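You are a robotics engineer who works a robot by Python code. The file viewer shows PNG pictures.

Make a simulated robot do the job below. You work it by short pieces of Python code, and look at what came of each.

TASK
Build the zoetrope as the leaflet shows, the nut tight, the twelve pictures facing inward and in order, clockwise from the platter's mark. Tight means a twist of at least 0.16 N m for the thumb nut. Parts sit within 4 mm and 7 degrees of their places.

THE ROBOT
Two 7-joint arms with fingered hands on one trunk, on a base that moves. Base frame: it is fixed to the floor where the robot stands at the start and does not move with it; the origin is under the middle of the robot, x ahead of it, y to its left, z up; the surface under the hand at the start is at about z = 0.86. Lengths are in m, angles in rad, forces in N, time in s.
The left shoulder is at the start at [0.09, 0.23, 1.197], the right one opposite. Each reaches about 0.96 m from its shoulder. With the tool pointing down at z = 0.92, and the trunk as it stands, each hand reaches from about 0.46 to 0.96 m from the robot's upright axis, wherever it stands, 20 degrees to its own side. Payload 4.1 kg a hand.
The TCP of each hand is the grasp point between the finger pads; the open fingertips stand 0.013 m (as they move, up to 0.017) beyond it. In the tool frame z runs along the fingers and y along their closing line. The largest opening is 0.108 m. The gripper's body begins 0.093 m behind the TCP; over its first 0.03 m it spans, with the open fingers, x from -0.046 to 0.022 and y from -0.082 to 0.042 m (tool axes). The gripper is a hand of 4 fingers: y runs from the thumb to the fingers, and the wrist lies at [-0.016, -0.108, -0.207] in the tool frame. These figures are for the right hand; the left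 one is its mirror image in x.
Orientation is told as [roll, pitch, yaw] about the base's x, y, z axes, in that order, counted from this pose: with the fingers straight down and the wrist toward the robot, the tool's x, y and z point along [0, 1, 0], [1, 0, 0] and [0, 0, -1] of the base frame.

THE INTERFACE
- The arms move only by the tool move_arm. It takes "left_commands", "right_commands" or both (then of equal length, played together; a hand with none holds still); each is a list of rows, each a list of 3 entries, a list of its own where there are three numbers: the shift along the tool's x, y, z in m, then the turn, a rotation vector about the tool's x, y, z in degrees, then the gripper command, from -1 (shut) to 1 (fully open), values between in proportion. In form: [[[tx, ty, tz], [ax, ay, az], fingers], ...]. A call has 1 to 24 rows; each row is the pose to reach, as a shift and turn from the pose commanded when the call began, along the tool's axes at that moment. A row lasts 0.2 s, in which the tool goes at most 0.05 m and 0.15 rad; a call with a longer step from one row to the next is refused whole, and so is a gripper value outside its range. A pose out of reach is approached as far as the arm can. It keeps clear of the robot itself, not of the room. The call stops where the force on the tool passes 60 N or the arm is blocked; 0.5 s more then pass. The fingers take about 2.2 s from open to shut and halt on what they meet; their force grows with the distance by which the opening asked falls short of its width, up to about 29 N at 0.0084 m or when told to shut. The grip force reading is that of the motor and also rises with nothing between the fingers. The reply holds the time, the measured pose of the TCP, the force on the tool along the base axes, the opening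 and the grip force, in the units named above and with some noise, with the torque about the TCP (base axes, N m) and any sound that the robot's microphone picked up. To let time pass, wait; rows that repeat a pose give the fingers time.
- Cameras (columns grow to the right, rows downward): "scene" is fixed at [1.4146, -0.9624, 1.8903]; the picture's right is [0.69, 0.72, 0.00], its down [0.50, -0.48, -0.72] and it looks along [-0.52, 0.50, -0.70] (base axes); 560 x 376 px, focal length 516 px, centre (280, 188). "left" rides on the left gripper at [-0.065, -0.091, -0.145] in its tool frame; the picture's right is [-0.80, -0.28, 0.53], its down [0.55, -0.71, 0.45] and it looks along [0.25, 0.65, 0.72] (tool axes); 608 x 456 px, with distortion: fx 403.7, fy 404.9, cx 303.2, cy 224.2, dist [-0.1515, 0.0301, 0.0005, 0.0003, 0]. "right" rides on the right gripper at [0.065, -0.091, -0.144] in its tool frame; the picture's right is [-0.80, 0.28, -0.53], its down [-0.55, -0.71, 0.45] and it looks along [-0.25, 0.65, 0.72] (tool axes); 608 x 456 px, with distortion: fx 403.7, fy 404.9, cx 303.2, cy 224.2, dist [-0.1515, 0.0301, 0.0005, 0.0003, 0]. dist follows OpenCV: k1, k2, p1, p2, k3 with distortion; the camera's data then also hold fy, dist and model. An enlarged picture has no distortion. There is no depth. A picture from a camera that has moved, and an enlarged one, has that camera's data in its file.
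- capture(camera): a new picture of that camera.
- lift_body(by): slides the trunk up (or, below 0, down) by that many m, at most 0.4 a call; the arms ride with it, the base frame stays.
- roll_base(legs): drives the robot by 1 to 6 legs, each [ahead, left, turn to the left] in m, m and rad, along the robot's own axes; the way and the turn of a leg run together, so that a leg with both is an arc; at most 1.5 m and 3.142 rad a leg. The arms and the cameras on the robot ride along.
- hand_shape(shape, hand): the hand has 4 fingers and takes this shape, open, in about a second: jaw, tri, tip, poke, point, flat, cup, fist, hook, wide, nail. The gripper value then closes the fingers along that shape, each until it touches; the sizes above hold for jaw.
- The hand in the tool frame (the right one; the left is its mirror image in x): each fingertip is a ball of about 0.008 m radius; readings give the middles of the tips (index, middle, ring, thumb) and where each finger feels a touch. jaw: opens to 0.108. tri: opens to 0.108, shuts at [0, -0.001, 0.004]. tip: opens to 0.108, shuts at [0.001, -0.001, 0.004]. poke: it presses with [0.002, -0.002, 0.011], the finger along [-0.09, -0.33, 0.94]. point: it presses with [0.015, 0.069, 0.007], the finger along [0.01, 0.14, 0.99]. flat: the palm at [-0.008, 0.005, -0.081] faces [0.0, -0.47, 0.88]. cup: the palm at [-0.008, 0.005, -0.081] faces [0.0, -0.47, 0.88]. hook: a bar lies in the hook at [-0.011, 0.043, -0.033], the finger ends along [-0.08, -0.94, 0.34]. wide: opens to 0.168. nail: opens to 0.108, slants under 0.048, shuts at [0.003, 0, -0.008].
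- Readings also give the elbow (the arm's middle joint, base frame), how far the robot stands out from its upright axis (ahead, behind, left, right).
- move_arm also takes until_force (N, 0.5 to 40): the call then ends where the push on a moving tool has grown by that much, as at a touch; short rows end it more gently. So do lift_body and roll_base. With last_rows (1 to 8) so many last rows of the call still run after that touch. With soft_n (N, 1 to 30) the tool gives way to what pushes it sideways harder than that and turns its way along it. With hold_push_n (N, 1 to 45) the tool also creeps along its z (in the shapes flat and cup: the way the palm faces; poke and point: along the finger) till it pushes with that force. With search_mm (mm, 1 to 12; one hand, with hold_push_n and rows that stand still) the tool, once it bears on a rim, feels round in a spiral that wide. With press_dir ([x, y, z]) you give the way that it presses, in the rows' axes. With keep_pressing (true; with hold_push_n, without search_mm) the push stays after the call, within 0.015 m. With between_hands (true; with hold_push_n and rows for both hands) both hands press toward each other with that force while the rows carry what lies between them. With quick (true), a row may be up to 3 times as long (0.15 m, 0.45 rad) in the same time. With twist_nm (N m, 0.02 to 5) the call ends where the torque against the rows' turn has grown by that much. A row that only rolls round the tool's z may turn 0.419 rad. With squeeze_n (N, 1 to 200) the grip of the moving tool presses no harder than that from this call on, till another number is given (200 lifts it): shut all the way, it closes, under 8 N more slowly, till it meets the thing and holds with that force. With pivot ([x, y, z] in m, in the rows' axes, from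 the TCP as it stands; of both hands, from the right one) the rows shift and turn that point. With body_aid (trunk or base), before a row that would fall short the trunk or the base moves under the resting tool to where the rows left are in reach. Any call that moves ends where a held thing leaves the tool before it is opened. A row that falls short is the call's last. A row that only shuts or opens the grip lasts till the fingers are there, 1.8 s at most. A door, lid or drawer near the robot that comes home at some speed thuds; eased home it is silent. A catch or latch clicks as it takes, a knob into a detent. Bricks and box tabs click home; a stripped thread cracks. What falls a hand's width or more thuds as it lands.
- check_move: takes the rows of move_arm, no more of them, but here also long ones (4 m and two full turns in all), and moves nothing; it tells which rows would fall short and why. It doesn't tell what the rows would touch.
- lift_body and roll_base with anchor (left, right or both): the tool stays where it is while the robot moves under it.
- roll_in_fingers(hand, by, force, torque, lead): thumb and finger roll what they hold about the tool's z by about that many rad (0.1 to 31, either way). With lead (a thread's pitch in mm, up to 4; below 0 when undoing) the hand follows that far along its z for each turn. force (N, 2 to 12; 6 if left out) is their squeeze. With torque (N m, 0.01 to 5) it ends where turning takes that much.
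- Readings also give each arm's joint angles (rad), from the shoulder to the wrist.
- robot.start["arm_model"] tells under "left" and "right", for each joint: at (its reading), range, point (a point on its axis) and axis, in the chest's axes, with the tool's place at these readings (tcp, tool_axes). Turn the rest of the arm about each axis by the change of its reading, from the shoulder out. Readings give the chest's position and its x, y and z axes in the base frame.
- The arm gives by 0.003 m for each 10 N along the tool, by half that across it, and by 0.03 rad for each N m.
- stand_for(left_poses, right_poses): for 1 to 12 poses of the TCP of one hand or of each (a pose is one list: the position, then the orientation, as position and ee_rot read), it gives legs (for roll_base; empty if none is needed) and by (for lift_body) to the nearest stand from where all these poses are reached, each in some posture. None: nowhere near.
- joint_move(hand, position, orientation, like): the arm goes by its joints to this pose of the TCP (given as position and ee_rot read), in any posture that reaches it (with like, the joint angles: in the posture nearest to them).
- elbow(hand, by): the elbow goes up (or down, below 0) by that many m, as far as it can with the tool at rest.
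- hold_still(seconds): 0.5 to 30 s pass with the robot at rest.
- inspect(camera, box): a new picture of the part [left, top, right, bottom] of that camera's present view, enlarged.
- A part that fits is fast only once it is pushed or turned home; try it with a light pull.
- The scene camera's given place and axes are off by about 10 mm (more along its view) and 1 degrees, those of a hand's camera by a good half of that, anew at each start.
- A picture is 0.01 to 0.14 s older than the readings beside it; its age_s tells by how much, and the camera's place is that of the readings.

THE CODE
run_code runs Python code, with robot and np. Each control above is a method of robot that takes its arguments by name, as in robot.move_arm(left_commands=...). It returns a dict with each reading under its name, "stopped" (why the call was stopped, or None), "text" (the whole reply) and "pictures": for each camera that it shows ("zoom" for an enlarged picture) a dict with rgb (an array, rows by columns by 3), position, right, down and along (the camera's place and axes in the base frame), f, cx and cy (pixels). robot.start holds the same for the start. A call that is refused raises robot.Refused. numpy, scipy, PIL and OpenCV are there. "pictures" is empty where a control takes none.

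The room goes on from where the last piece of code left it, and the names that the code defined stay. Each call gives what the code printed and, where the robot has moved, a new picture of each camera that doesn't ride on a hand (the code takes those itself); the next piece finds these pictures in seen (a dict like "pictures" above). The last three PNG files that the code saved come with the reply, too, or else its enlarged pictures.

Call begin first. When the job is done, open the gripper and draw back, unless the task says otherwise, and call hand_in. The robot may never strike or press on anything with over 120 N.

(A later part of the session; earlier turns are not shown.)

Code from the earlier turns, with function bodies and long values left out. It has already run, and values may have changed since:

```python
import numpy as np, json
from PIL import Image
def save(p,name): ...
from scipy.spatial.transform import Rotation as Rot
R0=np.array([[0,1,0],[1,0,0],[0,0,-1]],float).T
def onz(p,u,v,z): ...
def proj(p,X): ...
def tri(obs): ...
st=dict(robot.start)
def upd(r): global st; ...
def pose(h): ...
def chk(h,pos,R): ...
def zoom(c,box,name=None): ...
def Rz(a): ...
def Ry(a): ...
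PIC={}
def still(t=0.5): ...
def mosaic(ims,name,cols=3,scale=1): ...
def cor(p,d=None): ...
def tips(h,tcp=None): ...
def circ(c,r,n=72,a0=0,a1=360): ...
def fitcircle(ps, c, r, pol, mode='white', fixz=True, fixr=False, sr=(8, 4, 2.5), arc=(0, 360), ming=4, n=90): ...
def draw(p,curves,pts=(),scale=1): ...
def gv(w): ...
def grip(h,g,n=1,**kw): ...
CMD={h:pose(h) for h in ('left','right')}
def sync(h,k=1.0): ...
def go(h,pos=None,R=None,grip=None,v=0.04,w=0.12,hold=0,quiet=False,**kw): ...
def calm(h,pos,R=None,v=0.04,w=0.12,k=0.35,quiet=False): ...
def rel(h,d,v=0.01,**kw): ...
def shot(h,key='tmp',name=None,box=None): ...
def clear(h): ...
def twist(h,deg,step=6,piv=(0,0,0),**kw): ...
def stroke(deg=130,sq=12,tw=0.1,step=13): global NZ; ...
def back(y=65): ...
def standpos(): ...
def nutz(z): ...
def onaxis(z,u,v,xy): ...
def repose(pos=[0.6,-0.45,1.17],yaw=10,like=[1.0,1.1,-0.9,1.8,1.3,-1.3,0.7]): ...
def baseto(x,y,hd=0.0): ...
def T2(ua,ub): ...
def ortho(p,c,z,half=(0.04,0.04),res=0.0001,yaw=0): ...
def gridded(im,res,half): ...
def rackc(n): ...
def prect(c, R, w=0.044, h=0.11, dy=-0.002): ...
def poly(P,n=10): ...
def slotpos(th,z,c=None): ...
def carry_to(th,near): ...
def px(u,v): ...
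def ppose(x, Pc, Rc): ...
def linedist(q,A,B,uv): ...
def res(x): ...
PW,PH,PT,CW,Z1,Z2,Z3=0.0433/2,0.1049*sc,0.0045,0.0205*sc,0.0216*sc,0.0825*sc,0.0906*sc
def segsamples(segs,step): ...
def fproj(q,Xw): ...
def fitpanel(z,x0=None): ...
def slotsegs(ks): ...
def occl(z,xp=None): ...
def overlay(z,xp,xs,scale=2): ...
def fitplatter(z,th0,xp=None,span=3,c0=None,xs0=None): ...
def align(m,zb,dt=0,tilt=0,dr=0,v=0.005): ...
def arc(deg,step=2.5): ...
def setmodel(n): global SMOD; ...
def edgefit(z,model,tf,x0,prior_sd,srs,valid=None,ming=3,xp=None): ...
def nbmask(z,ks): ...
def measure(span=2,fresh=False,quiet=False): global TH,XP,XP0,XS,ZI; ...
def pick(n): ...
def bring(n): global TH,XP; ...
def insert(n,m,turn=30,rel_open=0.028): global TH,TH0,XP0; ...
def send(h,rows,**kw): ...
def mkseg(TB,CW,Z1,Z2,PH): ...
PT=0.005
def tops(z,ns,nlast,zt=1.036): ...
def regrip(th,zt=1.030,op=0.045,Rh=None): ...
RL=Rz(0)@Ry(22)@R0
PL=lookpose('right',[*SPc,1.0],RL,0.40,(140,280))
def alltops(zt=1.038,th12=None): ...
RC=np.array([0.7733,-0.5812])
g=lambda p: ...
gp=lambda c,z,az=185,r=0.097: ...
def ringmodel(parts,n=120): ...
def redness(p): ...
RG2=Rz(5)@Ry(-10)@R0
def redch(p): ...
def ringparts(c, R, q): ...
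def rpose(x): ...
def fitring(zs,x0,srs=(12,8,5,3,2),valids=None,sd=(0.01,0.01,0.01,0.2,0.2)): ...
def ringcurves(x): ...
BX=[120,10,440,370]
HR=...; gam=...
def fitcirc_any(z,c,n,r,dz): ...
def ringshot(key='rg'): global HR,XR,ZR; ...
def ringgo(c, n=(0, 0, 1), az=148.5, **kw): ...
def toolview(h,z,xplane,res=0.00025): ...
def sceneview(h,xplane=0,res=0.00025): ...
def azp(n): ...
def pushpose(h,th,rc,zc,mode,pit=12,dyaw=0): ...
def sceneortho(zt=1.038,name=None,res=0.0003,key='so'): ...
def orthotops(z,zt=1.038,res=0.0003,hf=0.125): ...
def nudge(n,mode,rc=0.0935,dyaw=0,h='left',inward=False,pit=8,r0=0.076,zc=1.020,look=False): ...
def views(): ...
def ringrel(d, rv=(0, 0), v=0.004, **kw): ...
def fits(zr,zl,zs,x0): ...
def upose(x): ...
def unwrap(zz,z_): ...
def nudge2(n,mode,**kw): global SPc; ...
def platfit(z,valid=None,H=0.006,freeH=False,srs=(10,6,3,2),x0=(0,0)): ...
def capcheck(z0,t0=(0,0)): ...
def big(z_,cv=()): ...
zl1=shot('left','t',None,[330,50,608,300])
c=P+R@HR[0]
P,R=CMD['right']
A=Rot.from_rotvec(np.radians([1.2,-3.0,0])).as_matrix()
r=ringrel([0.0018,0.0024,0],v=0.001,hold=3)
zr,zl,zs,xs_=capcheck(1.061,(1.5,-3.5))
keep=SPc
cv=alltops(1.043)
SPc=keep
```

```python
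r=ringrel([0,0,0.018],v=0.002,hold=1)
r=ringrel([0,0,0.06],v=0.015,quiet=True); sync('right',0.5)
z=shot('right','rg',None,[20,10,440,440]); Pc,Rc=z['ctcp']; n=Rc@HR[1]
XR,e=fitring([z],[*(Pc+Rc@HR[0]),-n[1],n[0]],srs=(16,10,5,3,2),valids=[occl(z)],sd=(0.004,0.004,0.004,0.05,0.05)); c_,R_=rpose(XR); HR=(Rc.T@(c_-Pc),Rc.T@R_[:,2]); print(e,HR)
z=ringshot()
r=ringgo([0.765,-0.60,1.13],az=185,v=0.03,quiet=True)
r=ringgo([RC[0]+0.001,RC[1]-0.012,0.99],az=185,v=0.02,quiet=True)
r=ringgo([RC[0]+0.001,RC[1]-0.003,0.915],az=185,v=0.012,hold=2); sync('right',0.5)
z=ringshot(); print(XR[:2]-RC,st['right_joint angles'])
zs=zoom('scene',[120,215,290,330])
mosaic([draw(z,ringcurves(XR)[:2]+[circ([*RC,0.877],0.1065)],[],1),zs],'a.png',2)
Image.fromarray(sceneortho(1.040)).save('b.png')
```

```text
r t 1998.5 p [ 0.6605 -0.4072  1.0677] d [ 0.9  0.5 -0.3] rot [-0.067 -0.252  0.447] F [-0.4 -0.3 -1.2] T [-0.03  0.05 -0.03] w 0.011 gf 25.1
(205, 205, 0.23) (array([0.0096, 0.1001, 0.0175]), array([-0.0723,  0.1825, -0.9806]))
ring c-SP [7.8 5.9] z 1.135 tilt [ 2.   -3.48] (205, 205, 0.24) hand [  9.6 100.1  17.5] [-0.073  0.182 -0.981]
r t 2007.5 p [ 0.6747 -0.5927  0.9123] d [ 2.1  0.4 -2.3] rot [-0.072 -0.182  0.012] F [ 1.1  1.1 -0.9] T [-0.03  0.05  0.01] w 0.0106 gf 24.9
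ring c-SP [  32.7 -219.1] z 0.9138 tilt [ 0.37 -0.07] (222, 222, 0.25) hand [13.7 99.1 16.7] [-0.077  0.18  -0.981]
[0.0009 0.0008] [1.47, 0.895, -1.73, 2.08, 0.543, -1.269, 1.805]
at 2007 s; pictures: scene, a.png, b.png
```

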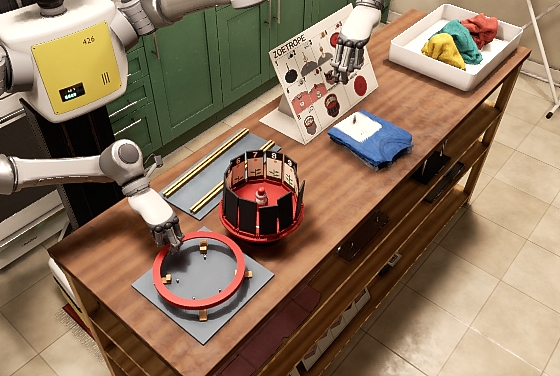

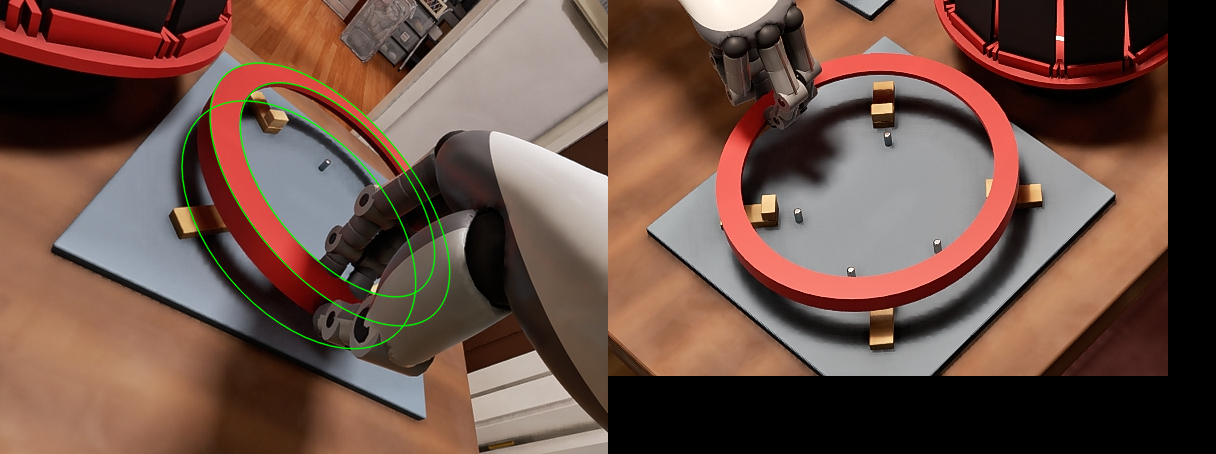

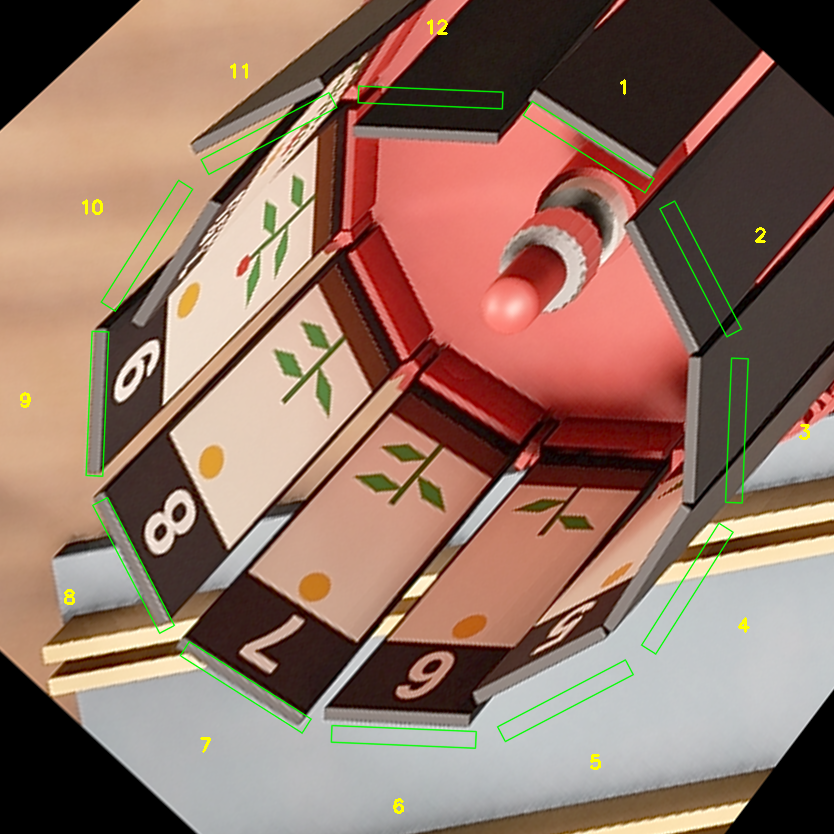

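```python
r=ringrel([0,0,-0.0205],v=0.002,until_force=3,hold=2)
r=grip('right',gv(0.038),2)
r=rel('right',[0,0,0.05],v=0.01,quiet=True)
r=go('right',[0.68,-0.59,1.17],Rz(5)@R0,v=0.03,quiet=True)
r=go('left',[0.64,-0.08,1.22],Rz(-45)@R0,v=0.03,quiet=True)
calm('right',PL,RL,v=0.03)
def topshot():
    z2=shot('right','top2',None,[10,150,290,400]); return z2
z2=topshot()
mosaic([orthotops(z2,1.043)],'a.png',1); save(shot('right','top'),'b.png')
```

```text
r t 2010.6 p [ 0.6739 -0.5925  0.8925] d [ 0.2  0.4 -0.5] rot [-0.072 -0.182  0.012] F [ 0.5 -0.1 -1.3] T [0.   0.07 0.  ] w 0.0106 gf 25.3
  >> right hand out of reach, approached as far as the arm can: row 7 (row 7: the arm is stretched; short by 0.004 m and 0.0 rad)
r t 2020.6 p [ 0.75   -0.4316  1.2282] d [-2.2  5.4  0.2] rot [0.009 0.353 0.004] F [-0.6  0.2 -0.3] T [0.02 0.03 0.01] w 0.0394 gf 0.0
at 2021 s; pictures: scene, a.png, b.png
```

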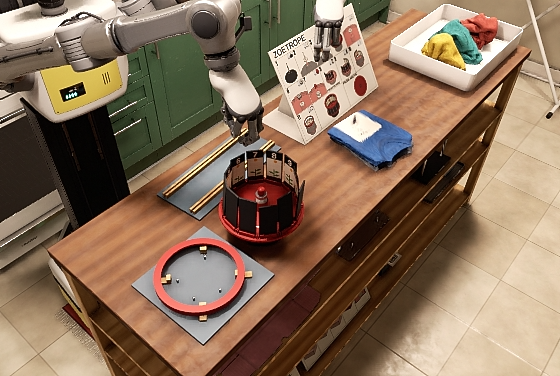

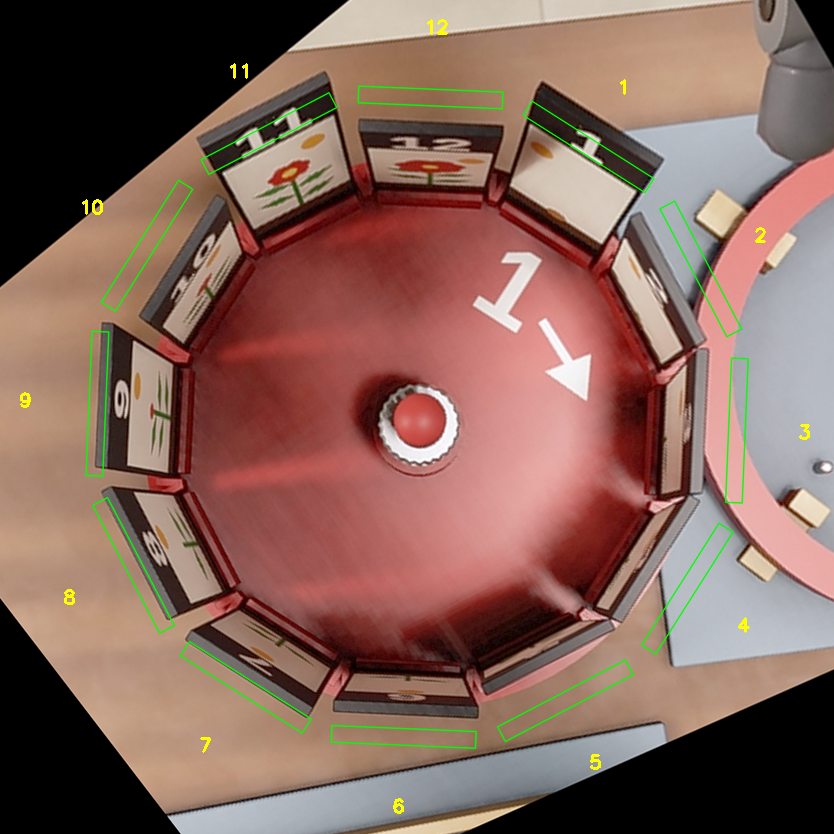

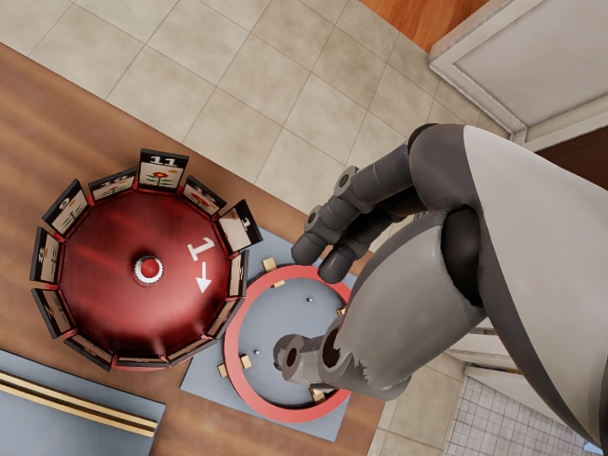

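```python
r=go('right',[0.66,-0.62,1.20],Rz(5)@R0,v=0.035,quiet=True); sync('right',0.5); print(st['right_joint angles'])
TH12=-3.0; CL=SPc+[0.0010,0.0003]
YAW={9:-91.5,8:-63,7:-33,6:-3,5:25,10:27,11:7,12:-13,1:-33,2:-58,3:-73,4:-85}
def digitpose(h,th,R,rc,zc,sgn,C):
    # sgn=+1: inner digit pushes outward onto the inner face at rc; -1: outer digit pushes inward onto the outer face at rc
    T=np.array(st[h+'_fingertips'])[[0,1,3]]@R.T; rad=np.array([0.0075,0.0075,0.008]); e=Rz(th)[:,0]; t=Rz(th)[:,1]
    thumb_in=(R[:,1]@e)>0; idx=[2] if thumb_in==(sgn>0) else [0,1]
    reach=sgn*(T[idx]@e)+rad[idx]; w=np.exp((reach-reach.max())/0.002); w/=w.sum(); m=w@T[idx]
    return np.array([*C,zc])+e*(rc-sgn*reach.max())-t*(m@t)-np.array([0,0,m[2]])
def push(n,sgn,rc,r0=None,h='left',zc=1.024,fine=True,pit=0,yaw=None,C=None):
    th=azp(n); C=CL if C is None else C; R=Rz(YAW[n] if yaw is None else yaw)@Ry(pit)@R0; t0=st['time']
    r0=(0.076 if sgn>0 else 0.118) if r0 is None else r0
    Ps=[digitpose(h,th,R,r_,z_,sgn,C) for r_,z_ in[(r0,1.072),(r0,zc),(rc-sgn*0.005,zc),(rc,zc),(rc-sgn*0.014,zc),(rc-sgn*0.014,1.072)]]
    P0=CMD[h][0]
    if P0[2]<1.07: go(h,[P0[0],P0[1],1.08],None,v=0.015,quiet=True)
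    c=chk(h,Ps[3],R); assert 'every row is in reach' in c['text'],c['text']
    r=go(h,Ps[0],R,v=0.025,w=0.12,hold=1,quiet=True); assert not r['stopped'] and 'short' not in r['text']
    if h=='left' and clear('left')[0]<0.10:
        upd(robot.elbow(hand='left',by=0.06)); print('  elbow up',clear('left')[0]); assert clear('left')[0]>0.09
    sync(h,0.4)
    r=go(h,Ps[1],R,v=0.012,quiet=True); assert not r['stopped']
    r=go(h,Ps[2],R,v=0.003,hold=2,quiet=True); sync(h,0.7)
    r=go(h,Ps[3],R,v=0.001,hold=3,quiet=True); e_=(pose(h)[0]-Ps[3])@Rz(th)[:,0]; F=st[h+'_contact_force']
    r=go(h,Ps[4],R,v=0.004,quiet=True)
    r=go(h,Ps[5],R,v=0.016,quiet=True)
    print(n,'radial err mm',round(e_*1000,1),'F',F,'dt',round(st['time']-t0,1))
for n in (6,5,10,12,2,3,4): push(n,+1,0.1008)
r=go('left',[0.70,-0.25,1.19],None,v=0.035,quiet=True)
r=go('left',[0.66,-0.12,1.19],Rz(-45)@R0,v=0.035,quiet=True)
Image.fromarray(sceneortho(1.043)).save('a.png')
```

```text
[1.916, 1.084, -1.417, 1.906, 1.489, -1.335, 1.194]
6 radial err mm -1.0 F [0.3, -0.2, 0.5] dt 11.7
5 radial err mm -1.1 F [-0.6, 0.1, -0.5] dt 9.4
10 radial err mm -0.7 F [-0.6, -0.3, 0.4] dt 10.6
12 radial err mm 1.7 F [0.4, 0.3, 0.2] dt 9.0
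2 radial err mm 0.8 F [0.0, 0.3, -0.1] dt 9.8
3 radial err mm 0.2 F [0.2, -0.3, 0.5] dt 8.6
4 radial err mm 0.3 F [0.6, 0.8, -0.7] dt 8.1
at 2094 s; pictures: scene, a.png
```

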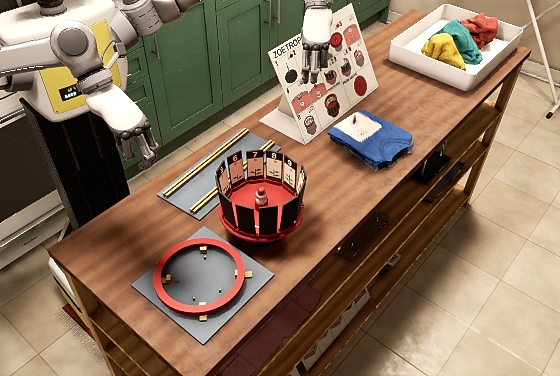

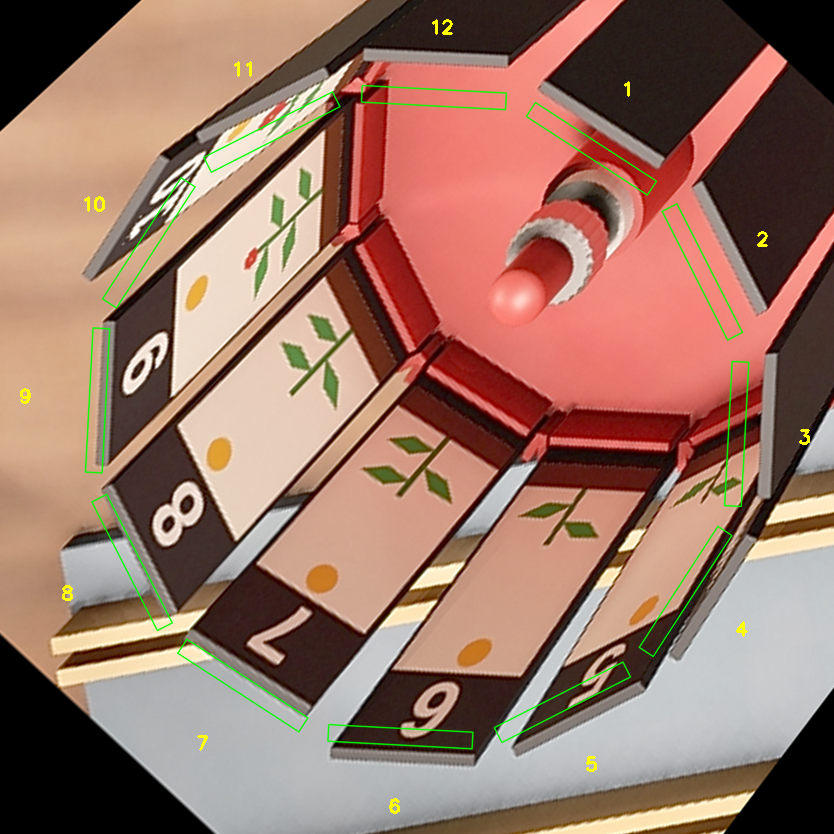

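```python
CL=SPc+[0.0,0.0]
for n in (6,5,11,1,4): push(n,+1,0.1012,r0=0.086)
for n in (4,3,2,1,12,11,10,5,6): push(n,-1,0.0956,r0=0.119)
r=go('left',[0.66,-0.12,1.19],Rz(-45)@R0,v=0.035,quiet=True)
Image.fromarray(sceneortho(1.043)).save('a.png')
```

```text
6 radial err mm -1.2 F [1.2, -0.3, 1.1] dt 10.4
5 radial err mm 0.3 F [0.1, -0.6, 0.5] dt 8.7
11 radial err mm -1.2 F [0.8, 0.8, 0.6] dt 9.5
1 radial err mm 0.6 F [0.4, 0.6, 0.7] dt 8.3
4 radial err mm -0.5 F [0.1, -0.7, -0.3] dt 9.0
4 radial err mm 2.4 F [0.3, -0.5, 0.1] dt 9.2
3 radial err mm -1.7 F [0.6, 0.7, 0.8] dt 8.6
2 radial err mm 0.5 F [1.2, -0.5, 0.0] dt 8.4
1 radial err mm 0.3 F [-0.5, -0.4, -0.2] dt 8.4
12 radial err mm -0.2 F [0.0, 0.4, 0.0] dt 9.3
11 radial err mm -1.6 F [0.7, -0.2, 0.6] dt 8.3
10 radial err mm -0.9 F [0.8, 0.2, 0.0] dt 8.5
5 radial err mm -1.2 F [-0.3, 0.9, -0.6] dt 10.7
6 radial err mm -0.2 F [0.5, -0.5, 0.1] dt 9.4
at 2223 s; pictures: scene, a.png
```

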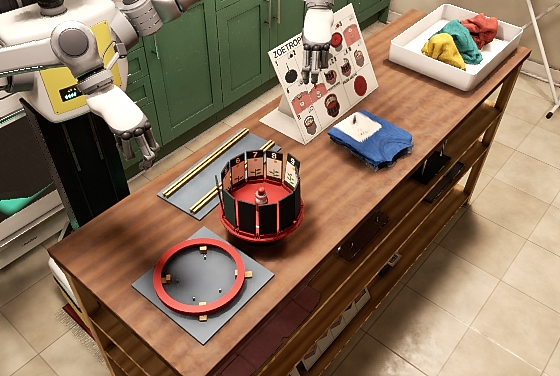

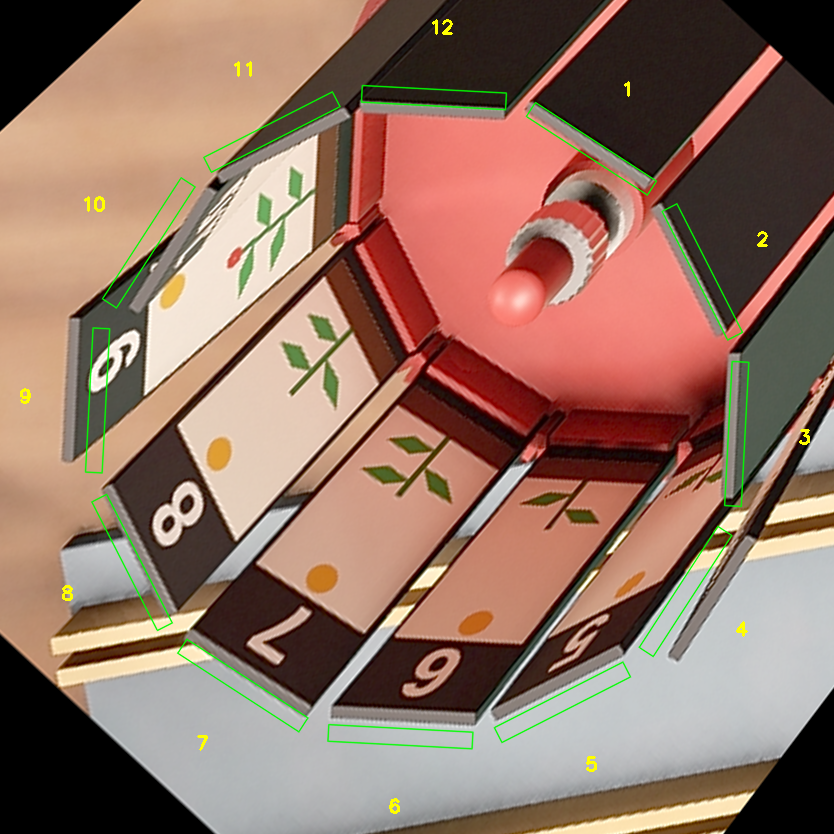

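```python
push(4,-1,0.0943,r0=0.119); push(9,-1,0.0948,r0=0.119)
r=go('left',[0.72,-0.20,1.17],None,v=0.03,quiet=True)
r=go('left',[0.752,-0.115,1.222],Rz(-68)@Ry(-5)@R0,v=0.03,quiet=True)
grip('right',gv(0.039),1)
r=go('right',gp(RC,1.0,r=0.0975),RG2,v=0.035,quiet=True)
r=calm('right',gp(RC,0.93,r=0.0975),RG2,v=0.02,k=0.5)
z=shot('right','rg1'); Pc,Rc=z['ctcp']
xi,e=fitcircle([z],[*RC,0.8924],0.0885,0,mode='R',sr=(12,8,5,3,2),arc=(20,190),fixr=True); print(xi,e,Pc)
assert e[0]>60 and np.linalg.norm(xi[:2]-RC)<0.008
t=gp(xi,0.925,r=0.0975)-Pc; P=CMD['right'][0]
r=go('right',[P[0]+t[0],P[1]+t[1],0.8903],None,v=0.004,until_force=3,hold=2)
z=shot('right','rg5',None,BX); XR,e=fitring([z],[*xi[:3],0,0],valids=[occl(z)]); Pc,Rc=z['ctcp']; print('rest',XR,e,Rc.T@(XR[:3]-Pc))
Image.fromarray(draw(z,ringcurves(XR),tips('right'),1)).save('b.png')
Image.fromarray(sceneortho(1.043)).save('a.png')
```

```text
4 radial err mm -0.2 F [-4.9, -2.5, 2.1] dt 12.2
9 radial err mm 0.3 F [0.9, -0.4, -0.5] dt 9.5
r t 2252.9 p [ 0.6785 -0.5853  0.9328] d [2.3 4.4 2.8] rot [-0.008 -0.164  0.087] F [ 0.2 -0.1  0.7] T [ 0.01 -0.02  0.  ] w 0.0411 gf 0.0
[ 0.7697 -0.5825  0.8924  0.0885] (88, 0.167) [ 0.6771 -0.5879  0.9325]
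r t 2255.7 p [ 0.673  -0.5911  0.8915] d [ 0.2 -0.5  1.2] rot [-0.008 -0.164  0.087] F [0.6 0.8 0.4] T [-0.02  0.02 -0.03] w 0.0411 gf 0.0
rest [ 0.7723 -0.5808  0.8914 -0.0052 -0.0059] (203, 202, 0.28) [0.0021 0.0999 0.0164]
at 2256 s; pictures: scene, b.png, a.png
```

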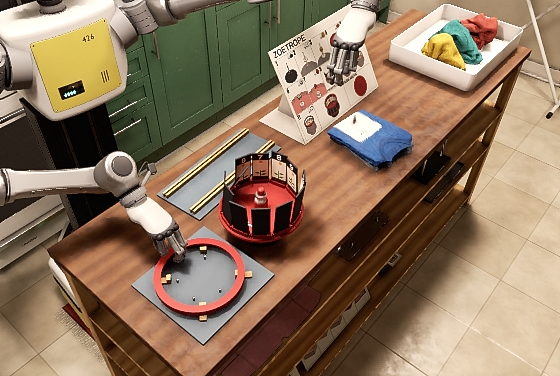

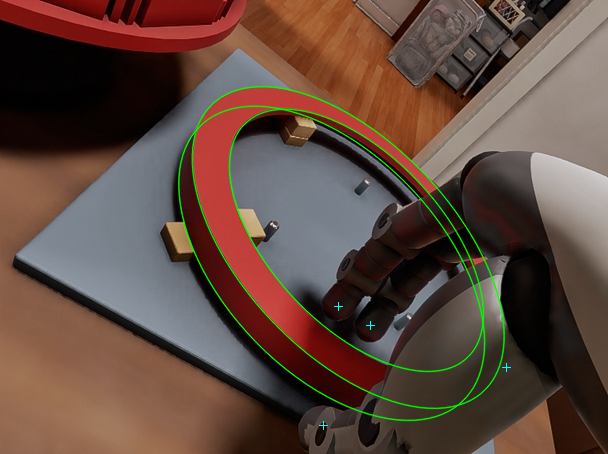

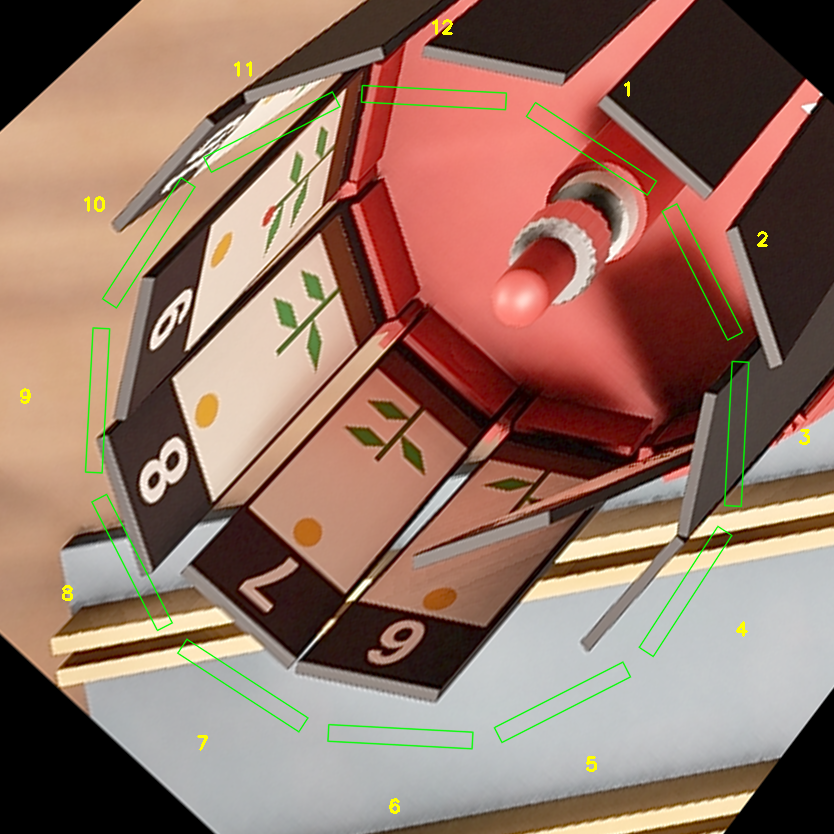

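```python
r=rel('right',[0,0,0.05],v=0.01,quiet=True)
r=go('right',[0.68,-0.59,1.17],Rz(5)@R0,v=0.03,quiet=True)
pl=shot('left','t'); u,v=proj(cor(pl),[*SPc,0.99])[0]; zl=shot('left','vl',None,[u-110,v-100,u+110,v+100])
u,v=proj(cor(pl),slotpos(199,0.95,SPc))[0]; zl2=shot('left','vl2',None,[u-50,v-50,u+50,v+30])
r=go('left',[0.64,-0.08,1.22],Rz(-45)@R0,v=0.03,quiet=True)
PL2=PL+[-0.015,0,-0.01]; RL2=Rz(0)@Ry(20)@R0
calm('right',PL2,RL2,v=0.03)
z2=topshot(); pr=shot('right','top'); u,v=proj(cor(pr),slotpos(199,0.96,SPc))[0]; z3=shot('right','t',None,[u-60,v-60,u+60,v+30])
mosaic([gam(zl),gam(zl2),gam(z2),gam(z3)],'a.png',2)
```

```text
r t 2264.7 p [ 0.7437 -0.4263  1.224 ] d [-0.9  0.1  2. ] rot [-0.003  0.342  0.   ] F [-0.3  0.4  0.6] T [0.01 0.01 0.04] w 0.0411 gf 0.1
at 2265 s; pictures: scene, a.png
```

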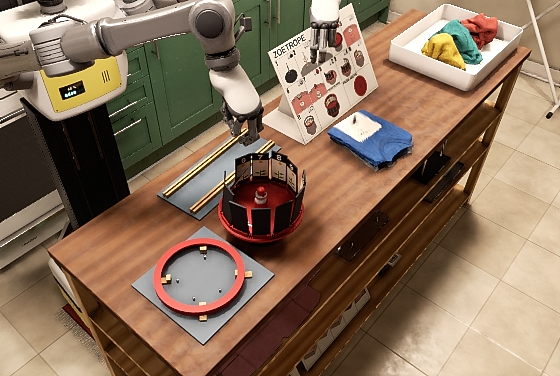

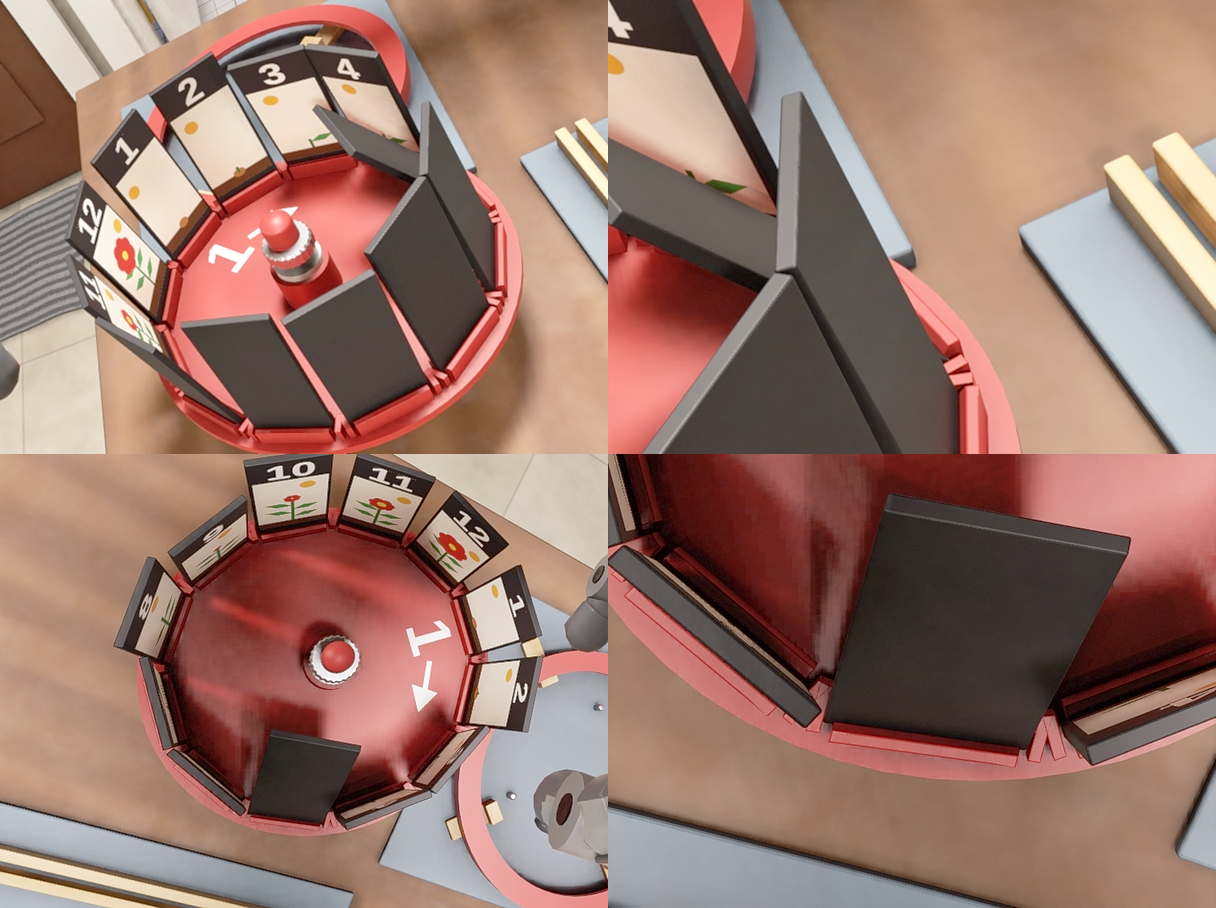

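```python
qa,qb,qs=cor(z3),cor(zl),cor(PIC['so'])
A_,ea=tri([(qa,888-608,494-454),(qb,337,128)]); B_,eb=tri([(qa,1131-608,537-454),(qb,315,105)])
print(A_,ea,B_,eb,np.linalg.norm(A_-B_))
top=(A_+B_)/2; d=top[:2]-SPc; print('top r',np.linalg.norm(d),'az',np.degrees(np.arctan2(d[1],d[0])),'z',top[2])
w0=onz(qa,833-608,727-454,0.9445); w1=onz(qa,1018-608,750-454,0.9445); wm=(w0+w1)/2; d=wm[:2]-SPc; print('wall',np.linalg.norm(d),np.degrees(np.arctan2(d[1],d[0])),np.degrees(np.arctan2(*(w1-w0)[1::-1]))-90)
L_=top-wm; print('len to wall top',np.linalg.norm(L_),'lean',np.degrees(np.arctan2(np.linalg.norm(L_[:2]),L_[2])),PH,PT,PW)
TH12=-11.5
Image.fromarray(orthotops(z2,1.043)).save('a.png'); Image.fromarray(big(zl)).save('b.png')
```

```text
[ 0.6941 -0.355   1.0601] [array([ 2.5, -5.4]), array([ 2. , -1.1])] [ 0.7067 -0.3962  1.0415] [array([-0.1,  0. ]), array([ 0., -0.])] 0.04688787687259823
top r 0.04352838407226442 az -160.7679274819529 z 1.0508020107793035
wall 0.09786089500948912 -160.4024754079157 -160.73400712816755
len to wall top 0.11938304963178618 lean 27.072920776867267 0.10323113636363636 0.005 0.02165
at 2265 s; pictures: a.png, b.png
```

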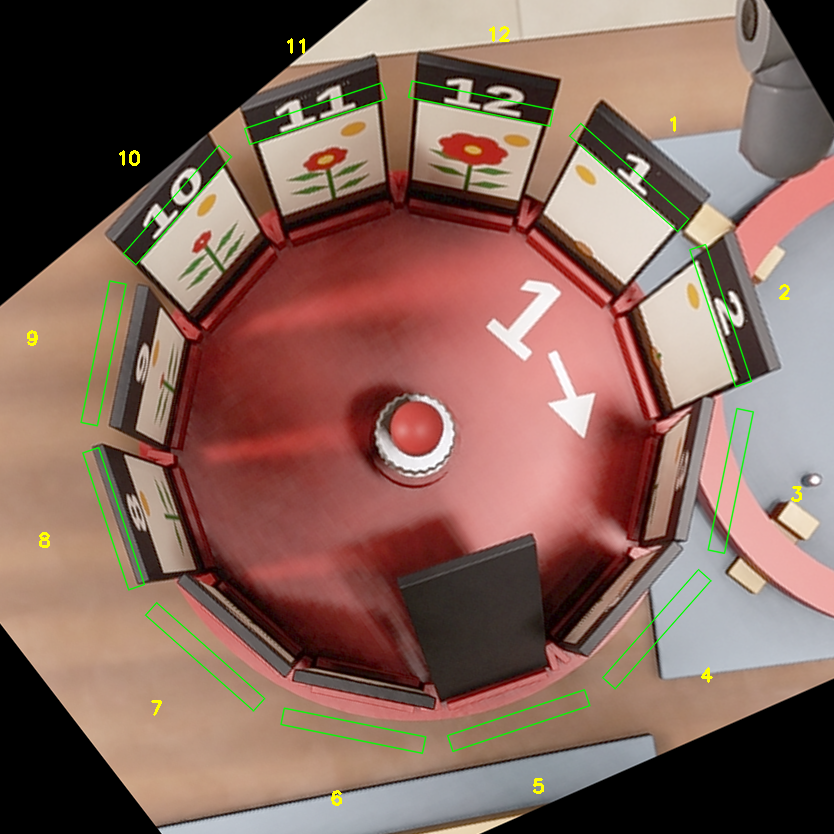

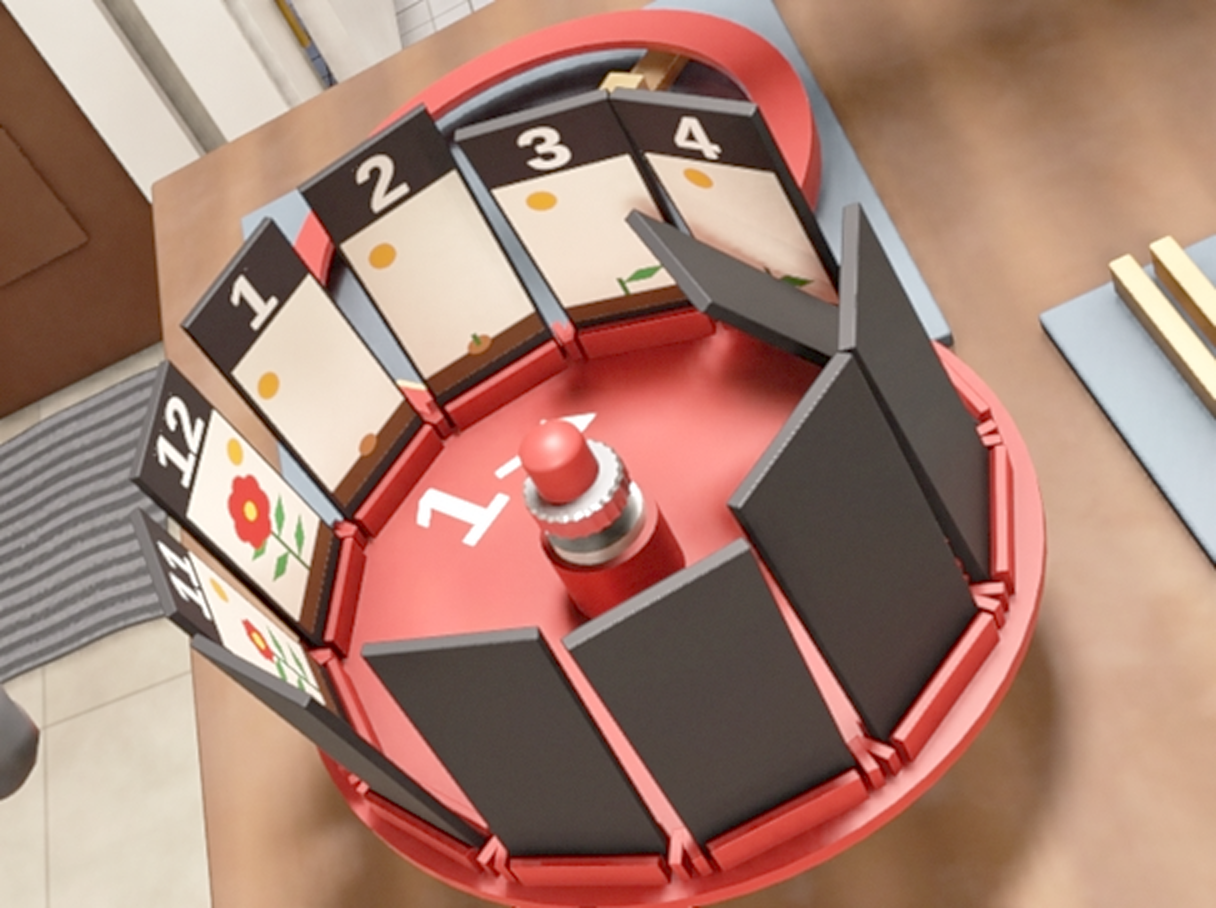

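```python
TH12=-11.0; th=azp(5); R=Rz(th-180)@Ry(10)@R0; CR=SPc+[0.0005,-0.0005]
Ps=lambda r_,z_:digitpose('right',th,R,r_,z_,+1,CR)
r=calm('right',Ps(0.034,1.085),R,v=0.025,k=0.5)
z=shot('right','t',None,[60,200,380,456]); i0=draw(z,[],tips('right'),1)
r=go('right',Ps(0.034,1.024),R,v=0.004,until_force=2.5,hold=1); assert not r['stopped']
z=shot('right','t',None,[60,200,380,456]); i1=draw(z,[],tips('right'),1)
r=go('right',Ps(0.070,1.024),R,v=0.002,until_force=2.5,hold=1)
z=shot('right','t',None,[60,200,380,456]); i2=draw(z,[],tips('right'),1)
sc=cor(robot.capture(camera='scene')['pictures']['scene']); u,v=proj(sc,slotpos(th,1.0,SPc))[0]; zs=zoom('scene',[u-48,v-32,u+48,v+32])
mosaic([i0,i1,i2,gam(zs)],'a.png',2)
```

```text
r t 2267.7 p [ 0.6913 -0.3802  1.0956] d [-1.9 -0.6  2.1] rot [0.    0.181 0.33 ] F [ 0.6  0.7 -0.8] T [ 0.03  0.03 -0.01] w 0.0411 gf 0.0
r t 2271.4 p [ 0.6936 -0.3782  1.0322] d [ 0.4  1.4 -0.3] rot [0.002 0.175 0.335] F [ 0.  -0.1  0. ] T [ 0.   -0.05  0.02] w 0.0411 gf 0.1
r t 2275.7 p [ 0.6596 -0.3912  1.0343] d [0.5 0.1 1.8] rot [0.002 0.175 0.335] F [-0.1  0.   0.5] T [-0.02  0.01  0.02] w 0.0411 gf 0.2
at 2277 s; pictures: scene, a.png
```

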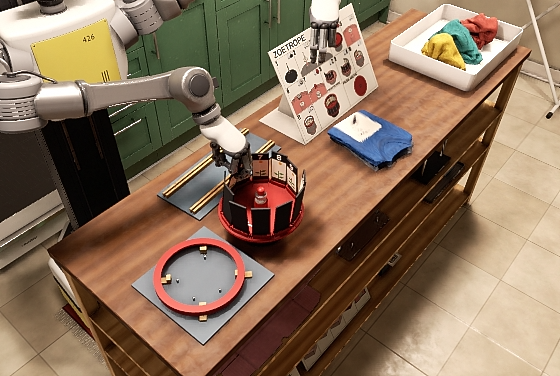

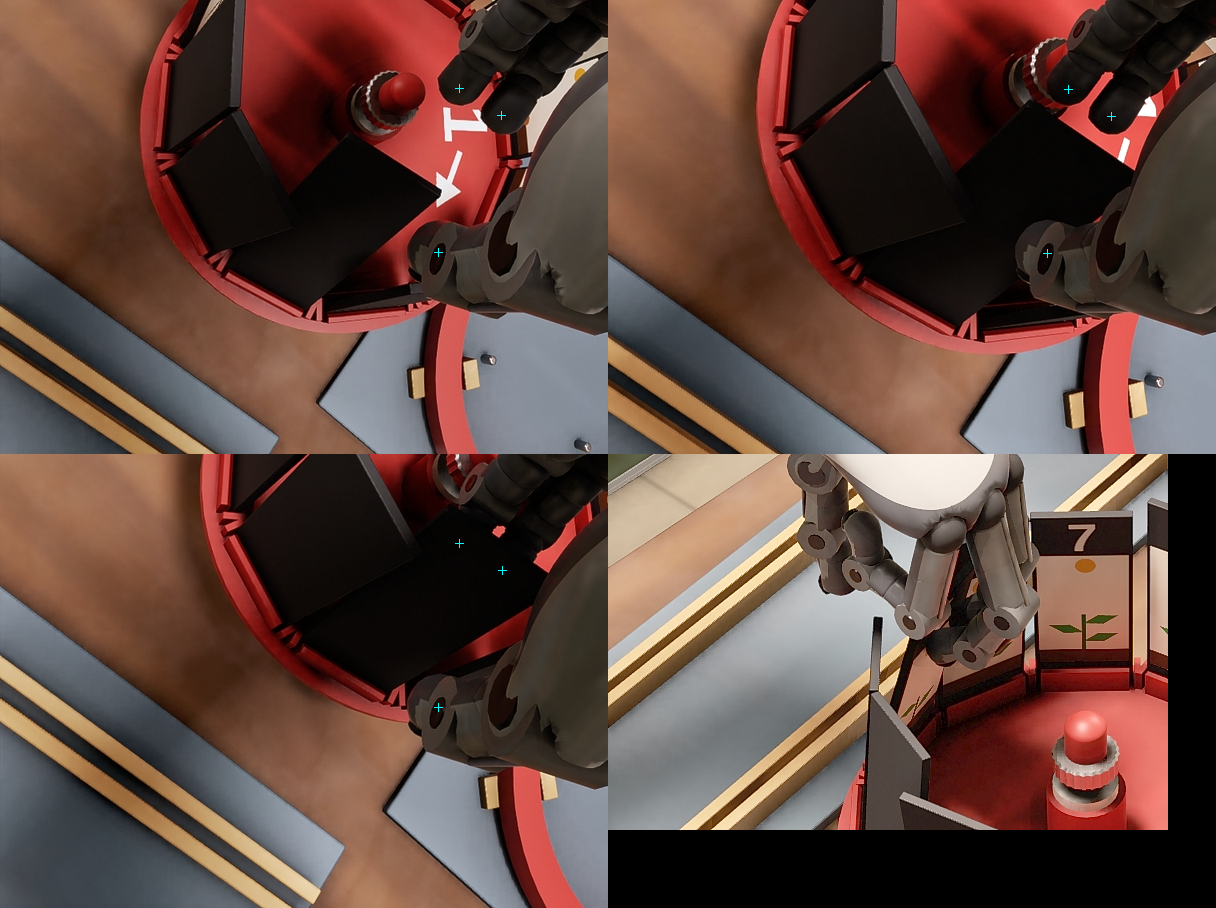

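```python
r=go('right',Ps(0.0965,1.024),R,v=0.0015,until_force=2.5,hold=3)
z=shot('right','t',None,[60,200,380,456]); i2=gam(z)
zs=zoom('scene',[u-48,v-32,u+48,v+32])
pl=shot('left','t'); u2,v2=proj(cor(pl),slotpos(th,1.0,SPc))[0]; zl=shot('left','vl',None,[min(u2+70,608)-140,max(v2-60,0),min(u2+70,608),max(v2-60,0)+120])
mosaic([i2,gam(zs),gam(zl)],'a.png',2)
```

```text
r t 2284.0 p [ 0.6345 -0.3989  1.033 ] d [0.4 1.  0.5] rot [0.002 0.175 0.335] F [0.  0.7 0.1] T [ 0.    0.   -0.02] w 0.0411 gf 0.1
at 2284 s; pictures: scene, a.png
```

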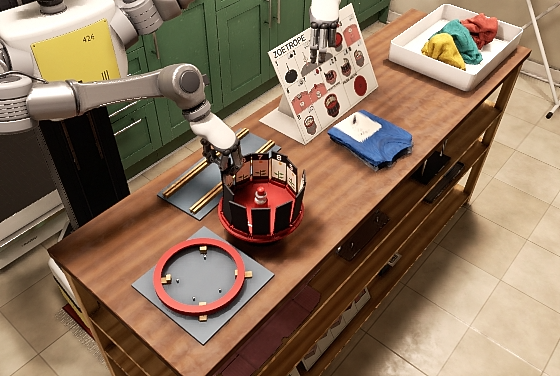

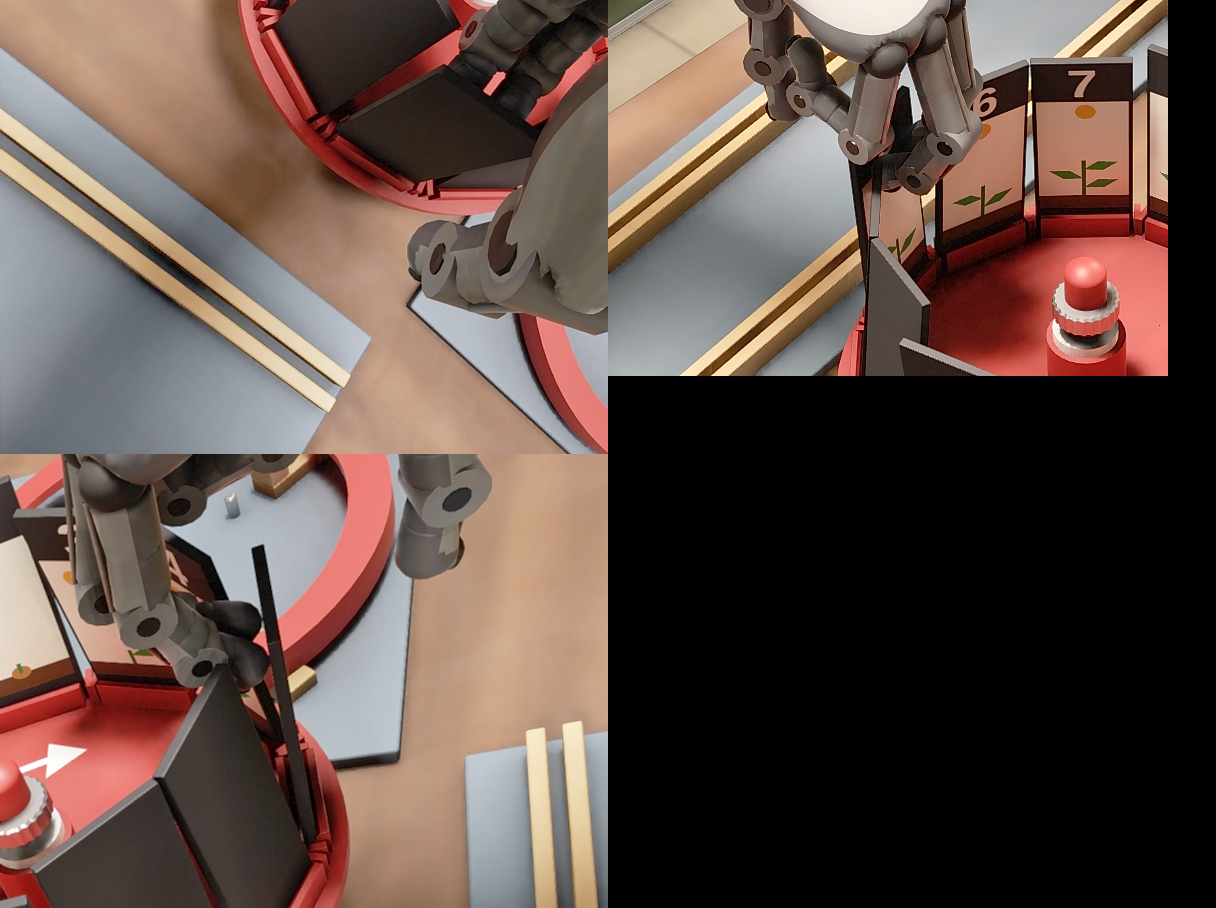

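```python
qa,qb,qs=cor(z),cor(zl),cor(zs)
print(tri([(qa,446,65),(qb,272,191)]),tri([(qa,541,129),(qb,258,92)]))
print('scene5',tri([(qb,272,191),(qs,905-608,86)]))
print('6',tri([(qb,158,779-454),(qs,1028-608,59)]))
mosaic([big(zl),big(z)],'a.png',1,0.8); Image.fromarray(big(zs)).save('b.png')
```

```text
(array([ 0.6421, -0.3701,  1.0463]), [array([ 2.8, -1.2]), array([2.7, 1.4])]) (array([ 0.6509, -0.4023,  1.0538]), [array([ 8.1, -3. ]), array([6.7, 4.6])])
scene5 (array([ 0.644 , -0.3734,  1.0434]), [array([-0.1,  0.2]), array([-0.2,  0. ])])
6 (array([ 0.6657, -0.3241,  1.0431]), [array([-0.9,  0.7]), array([-0.8, -0.1])])
at 2284 s; pictures: a.png, b.png
```

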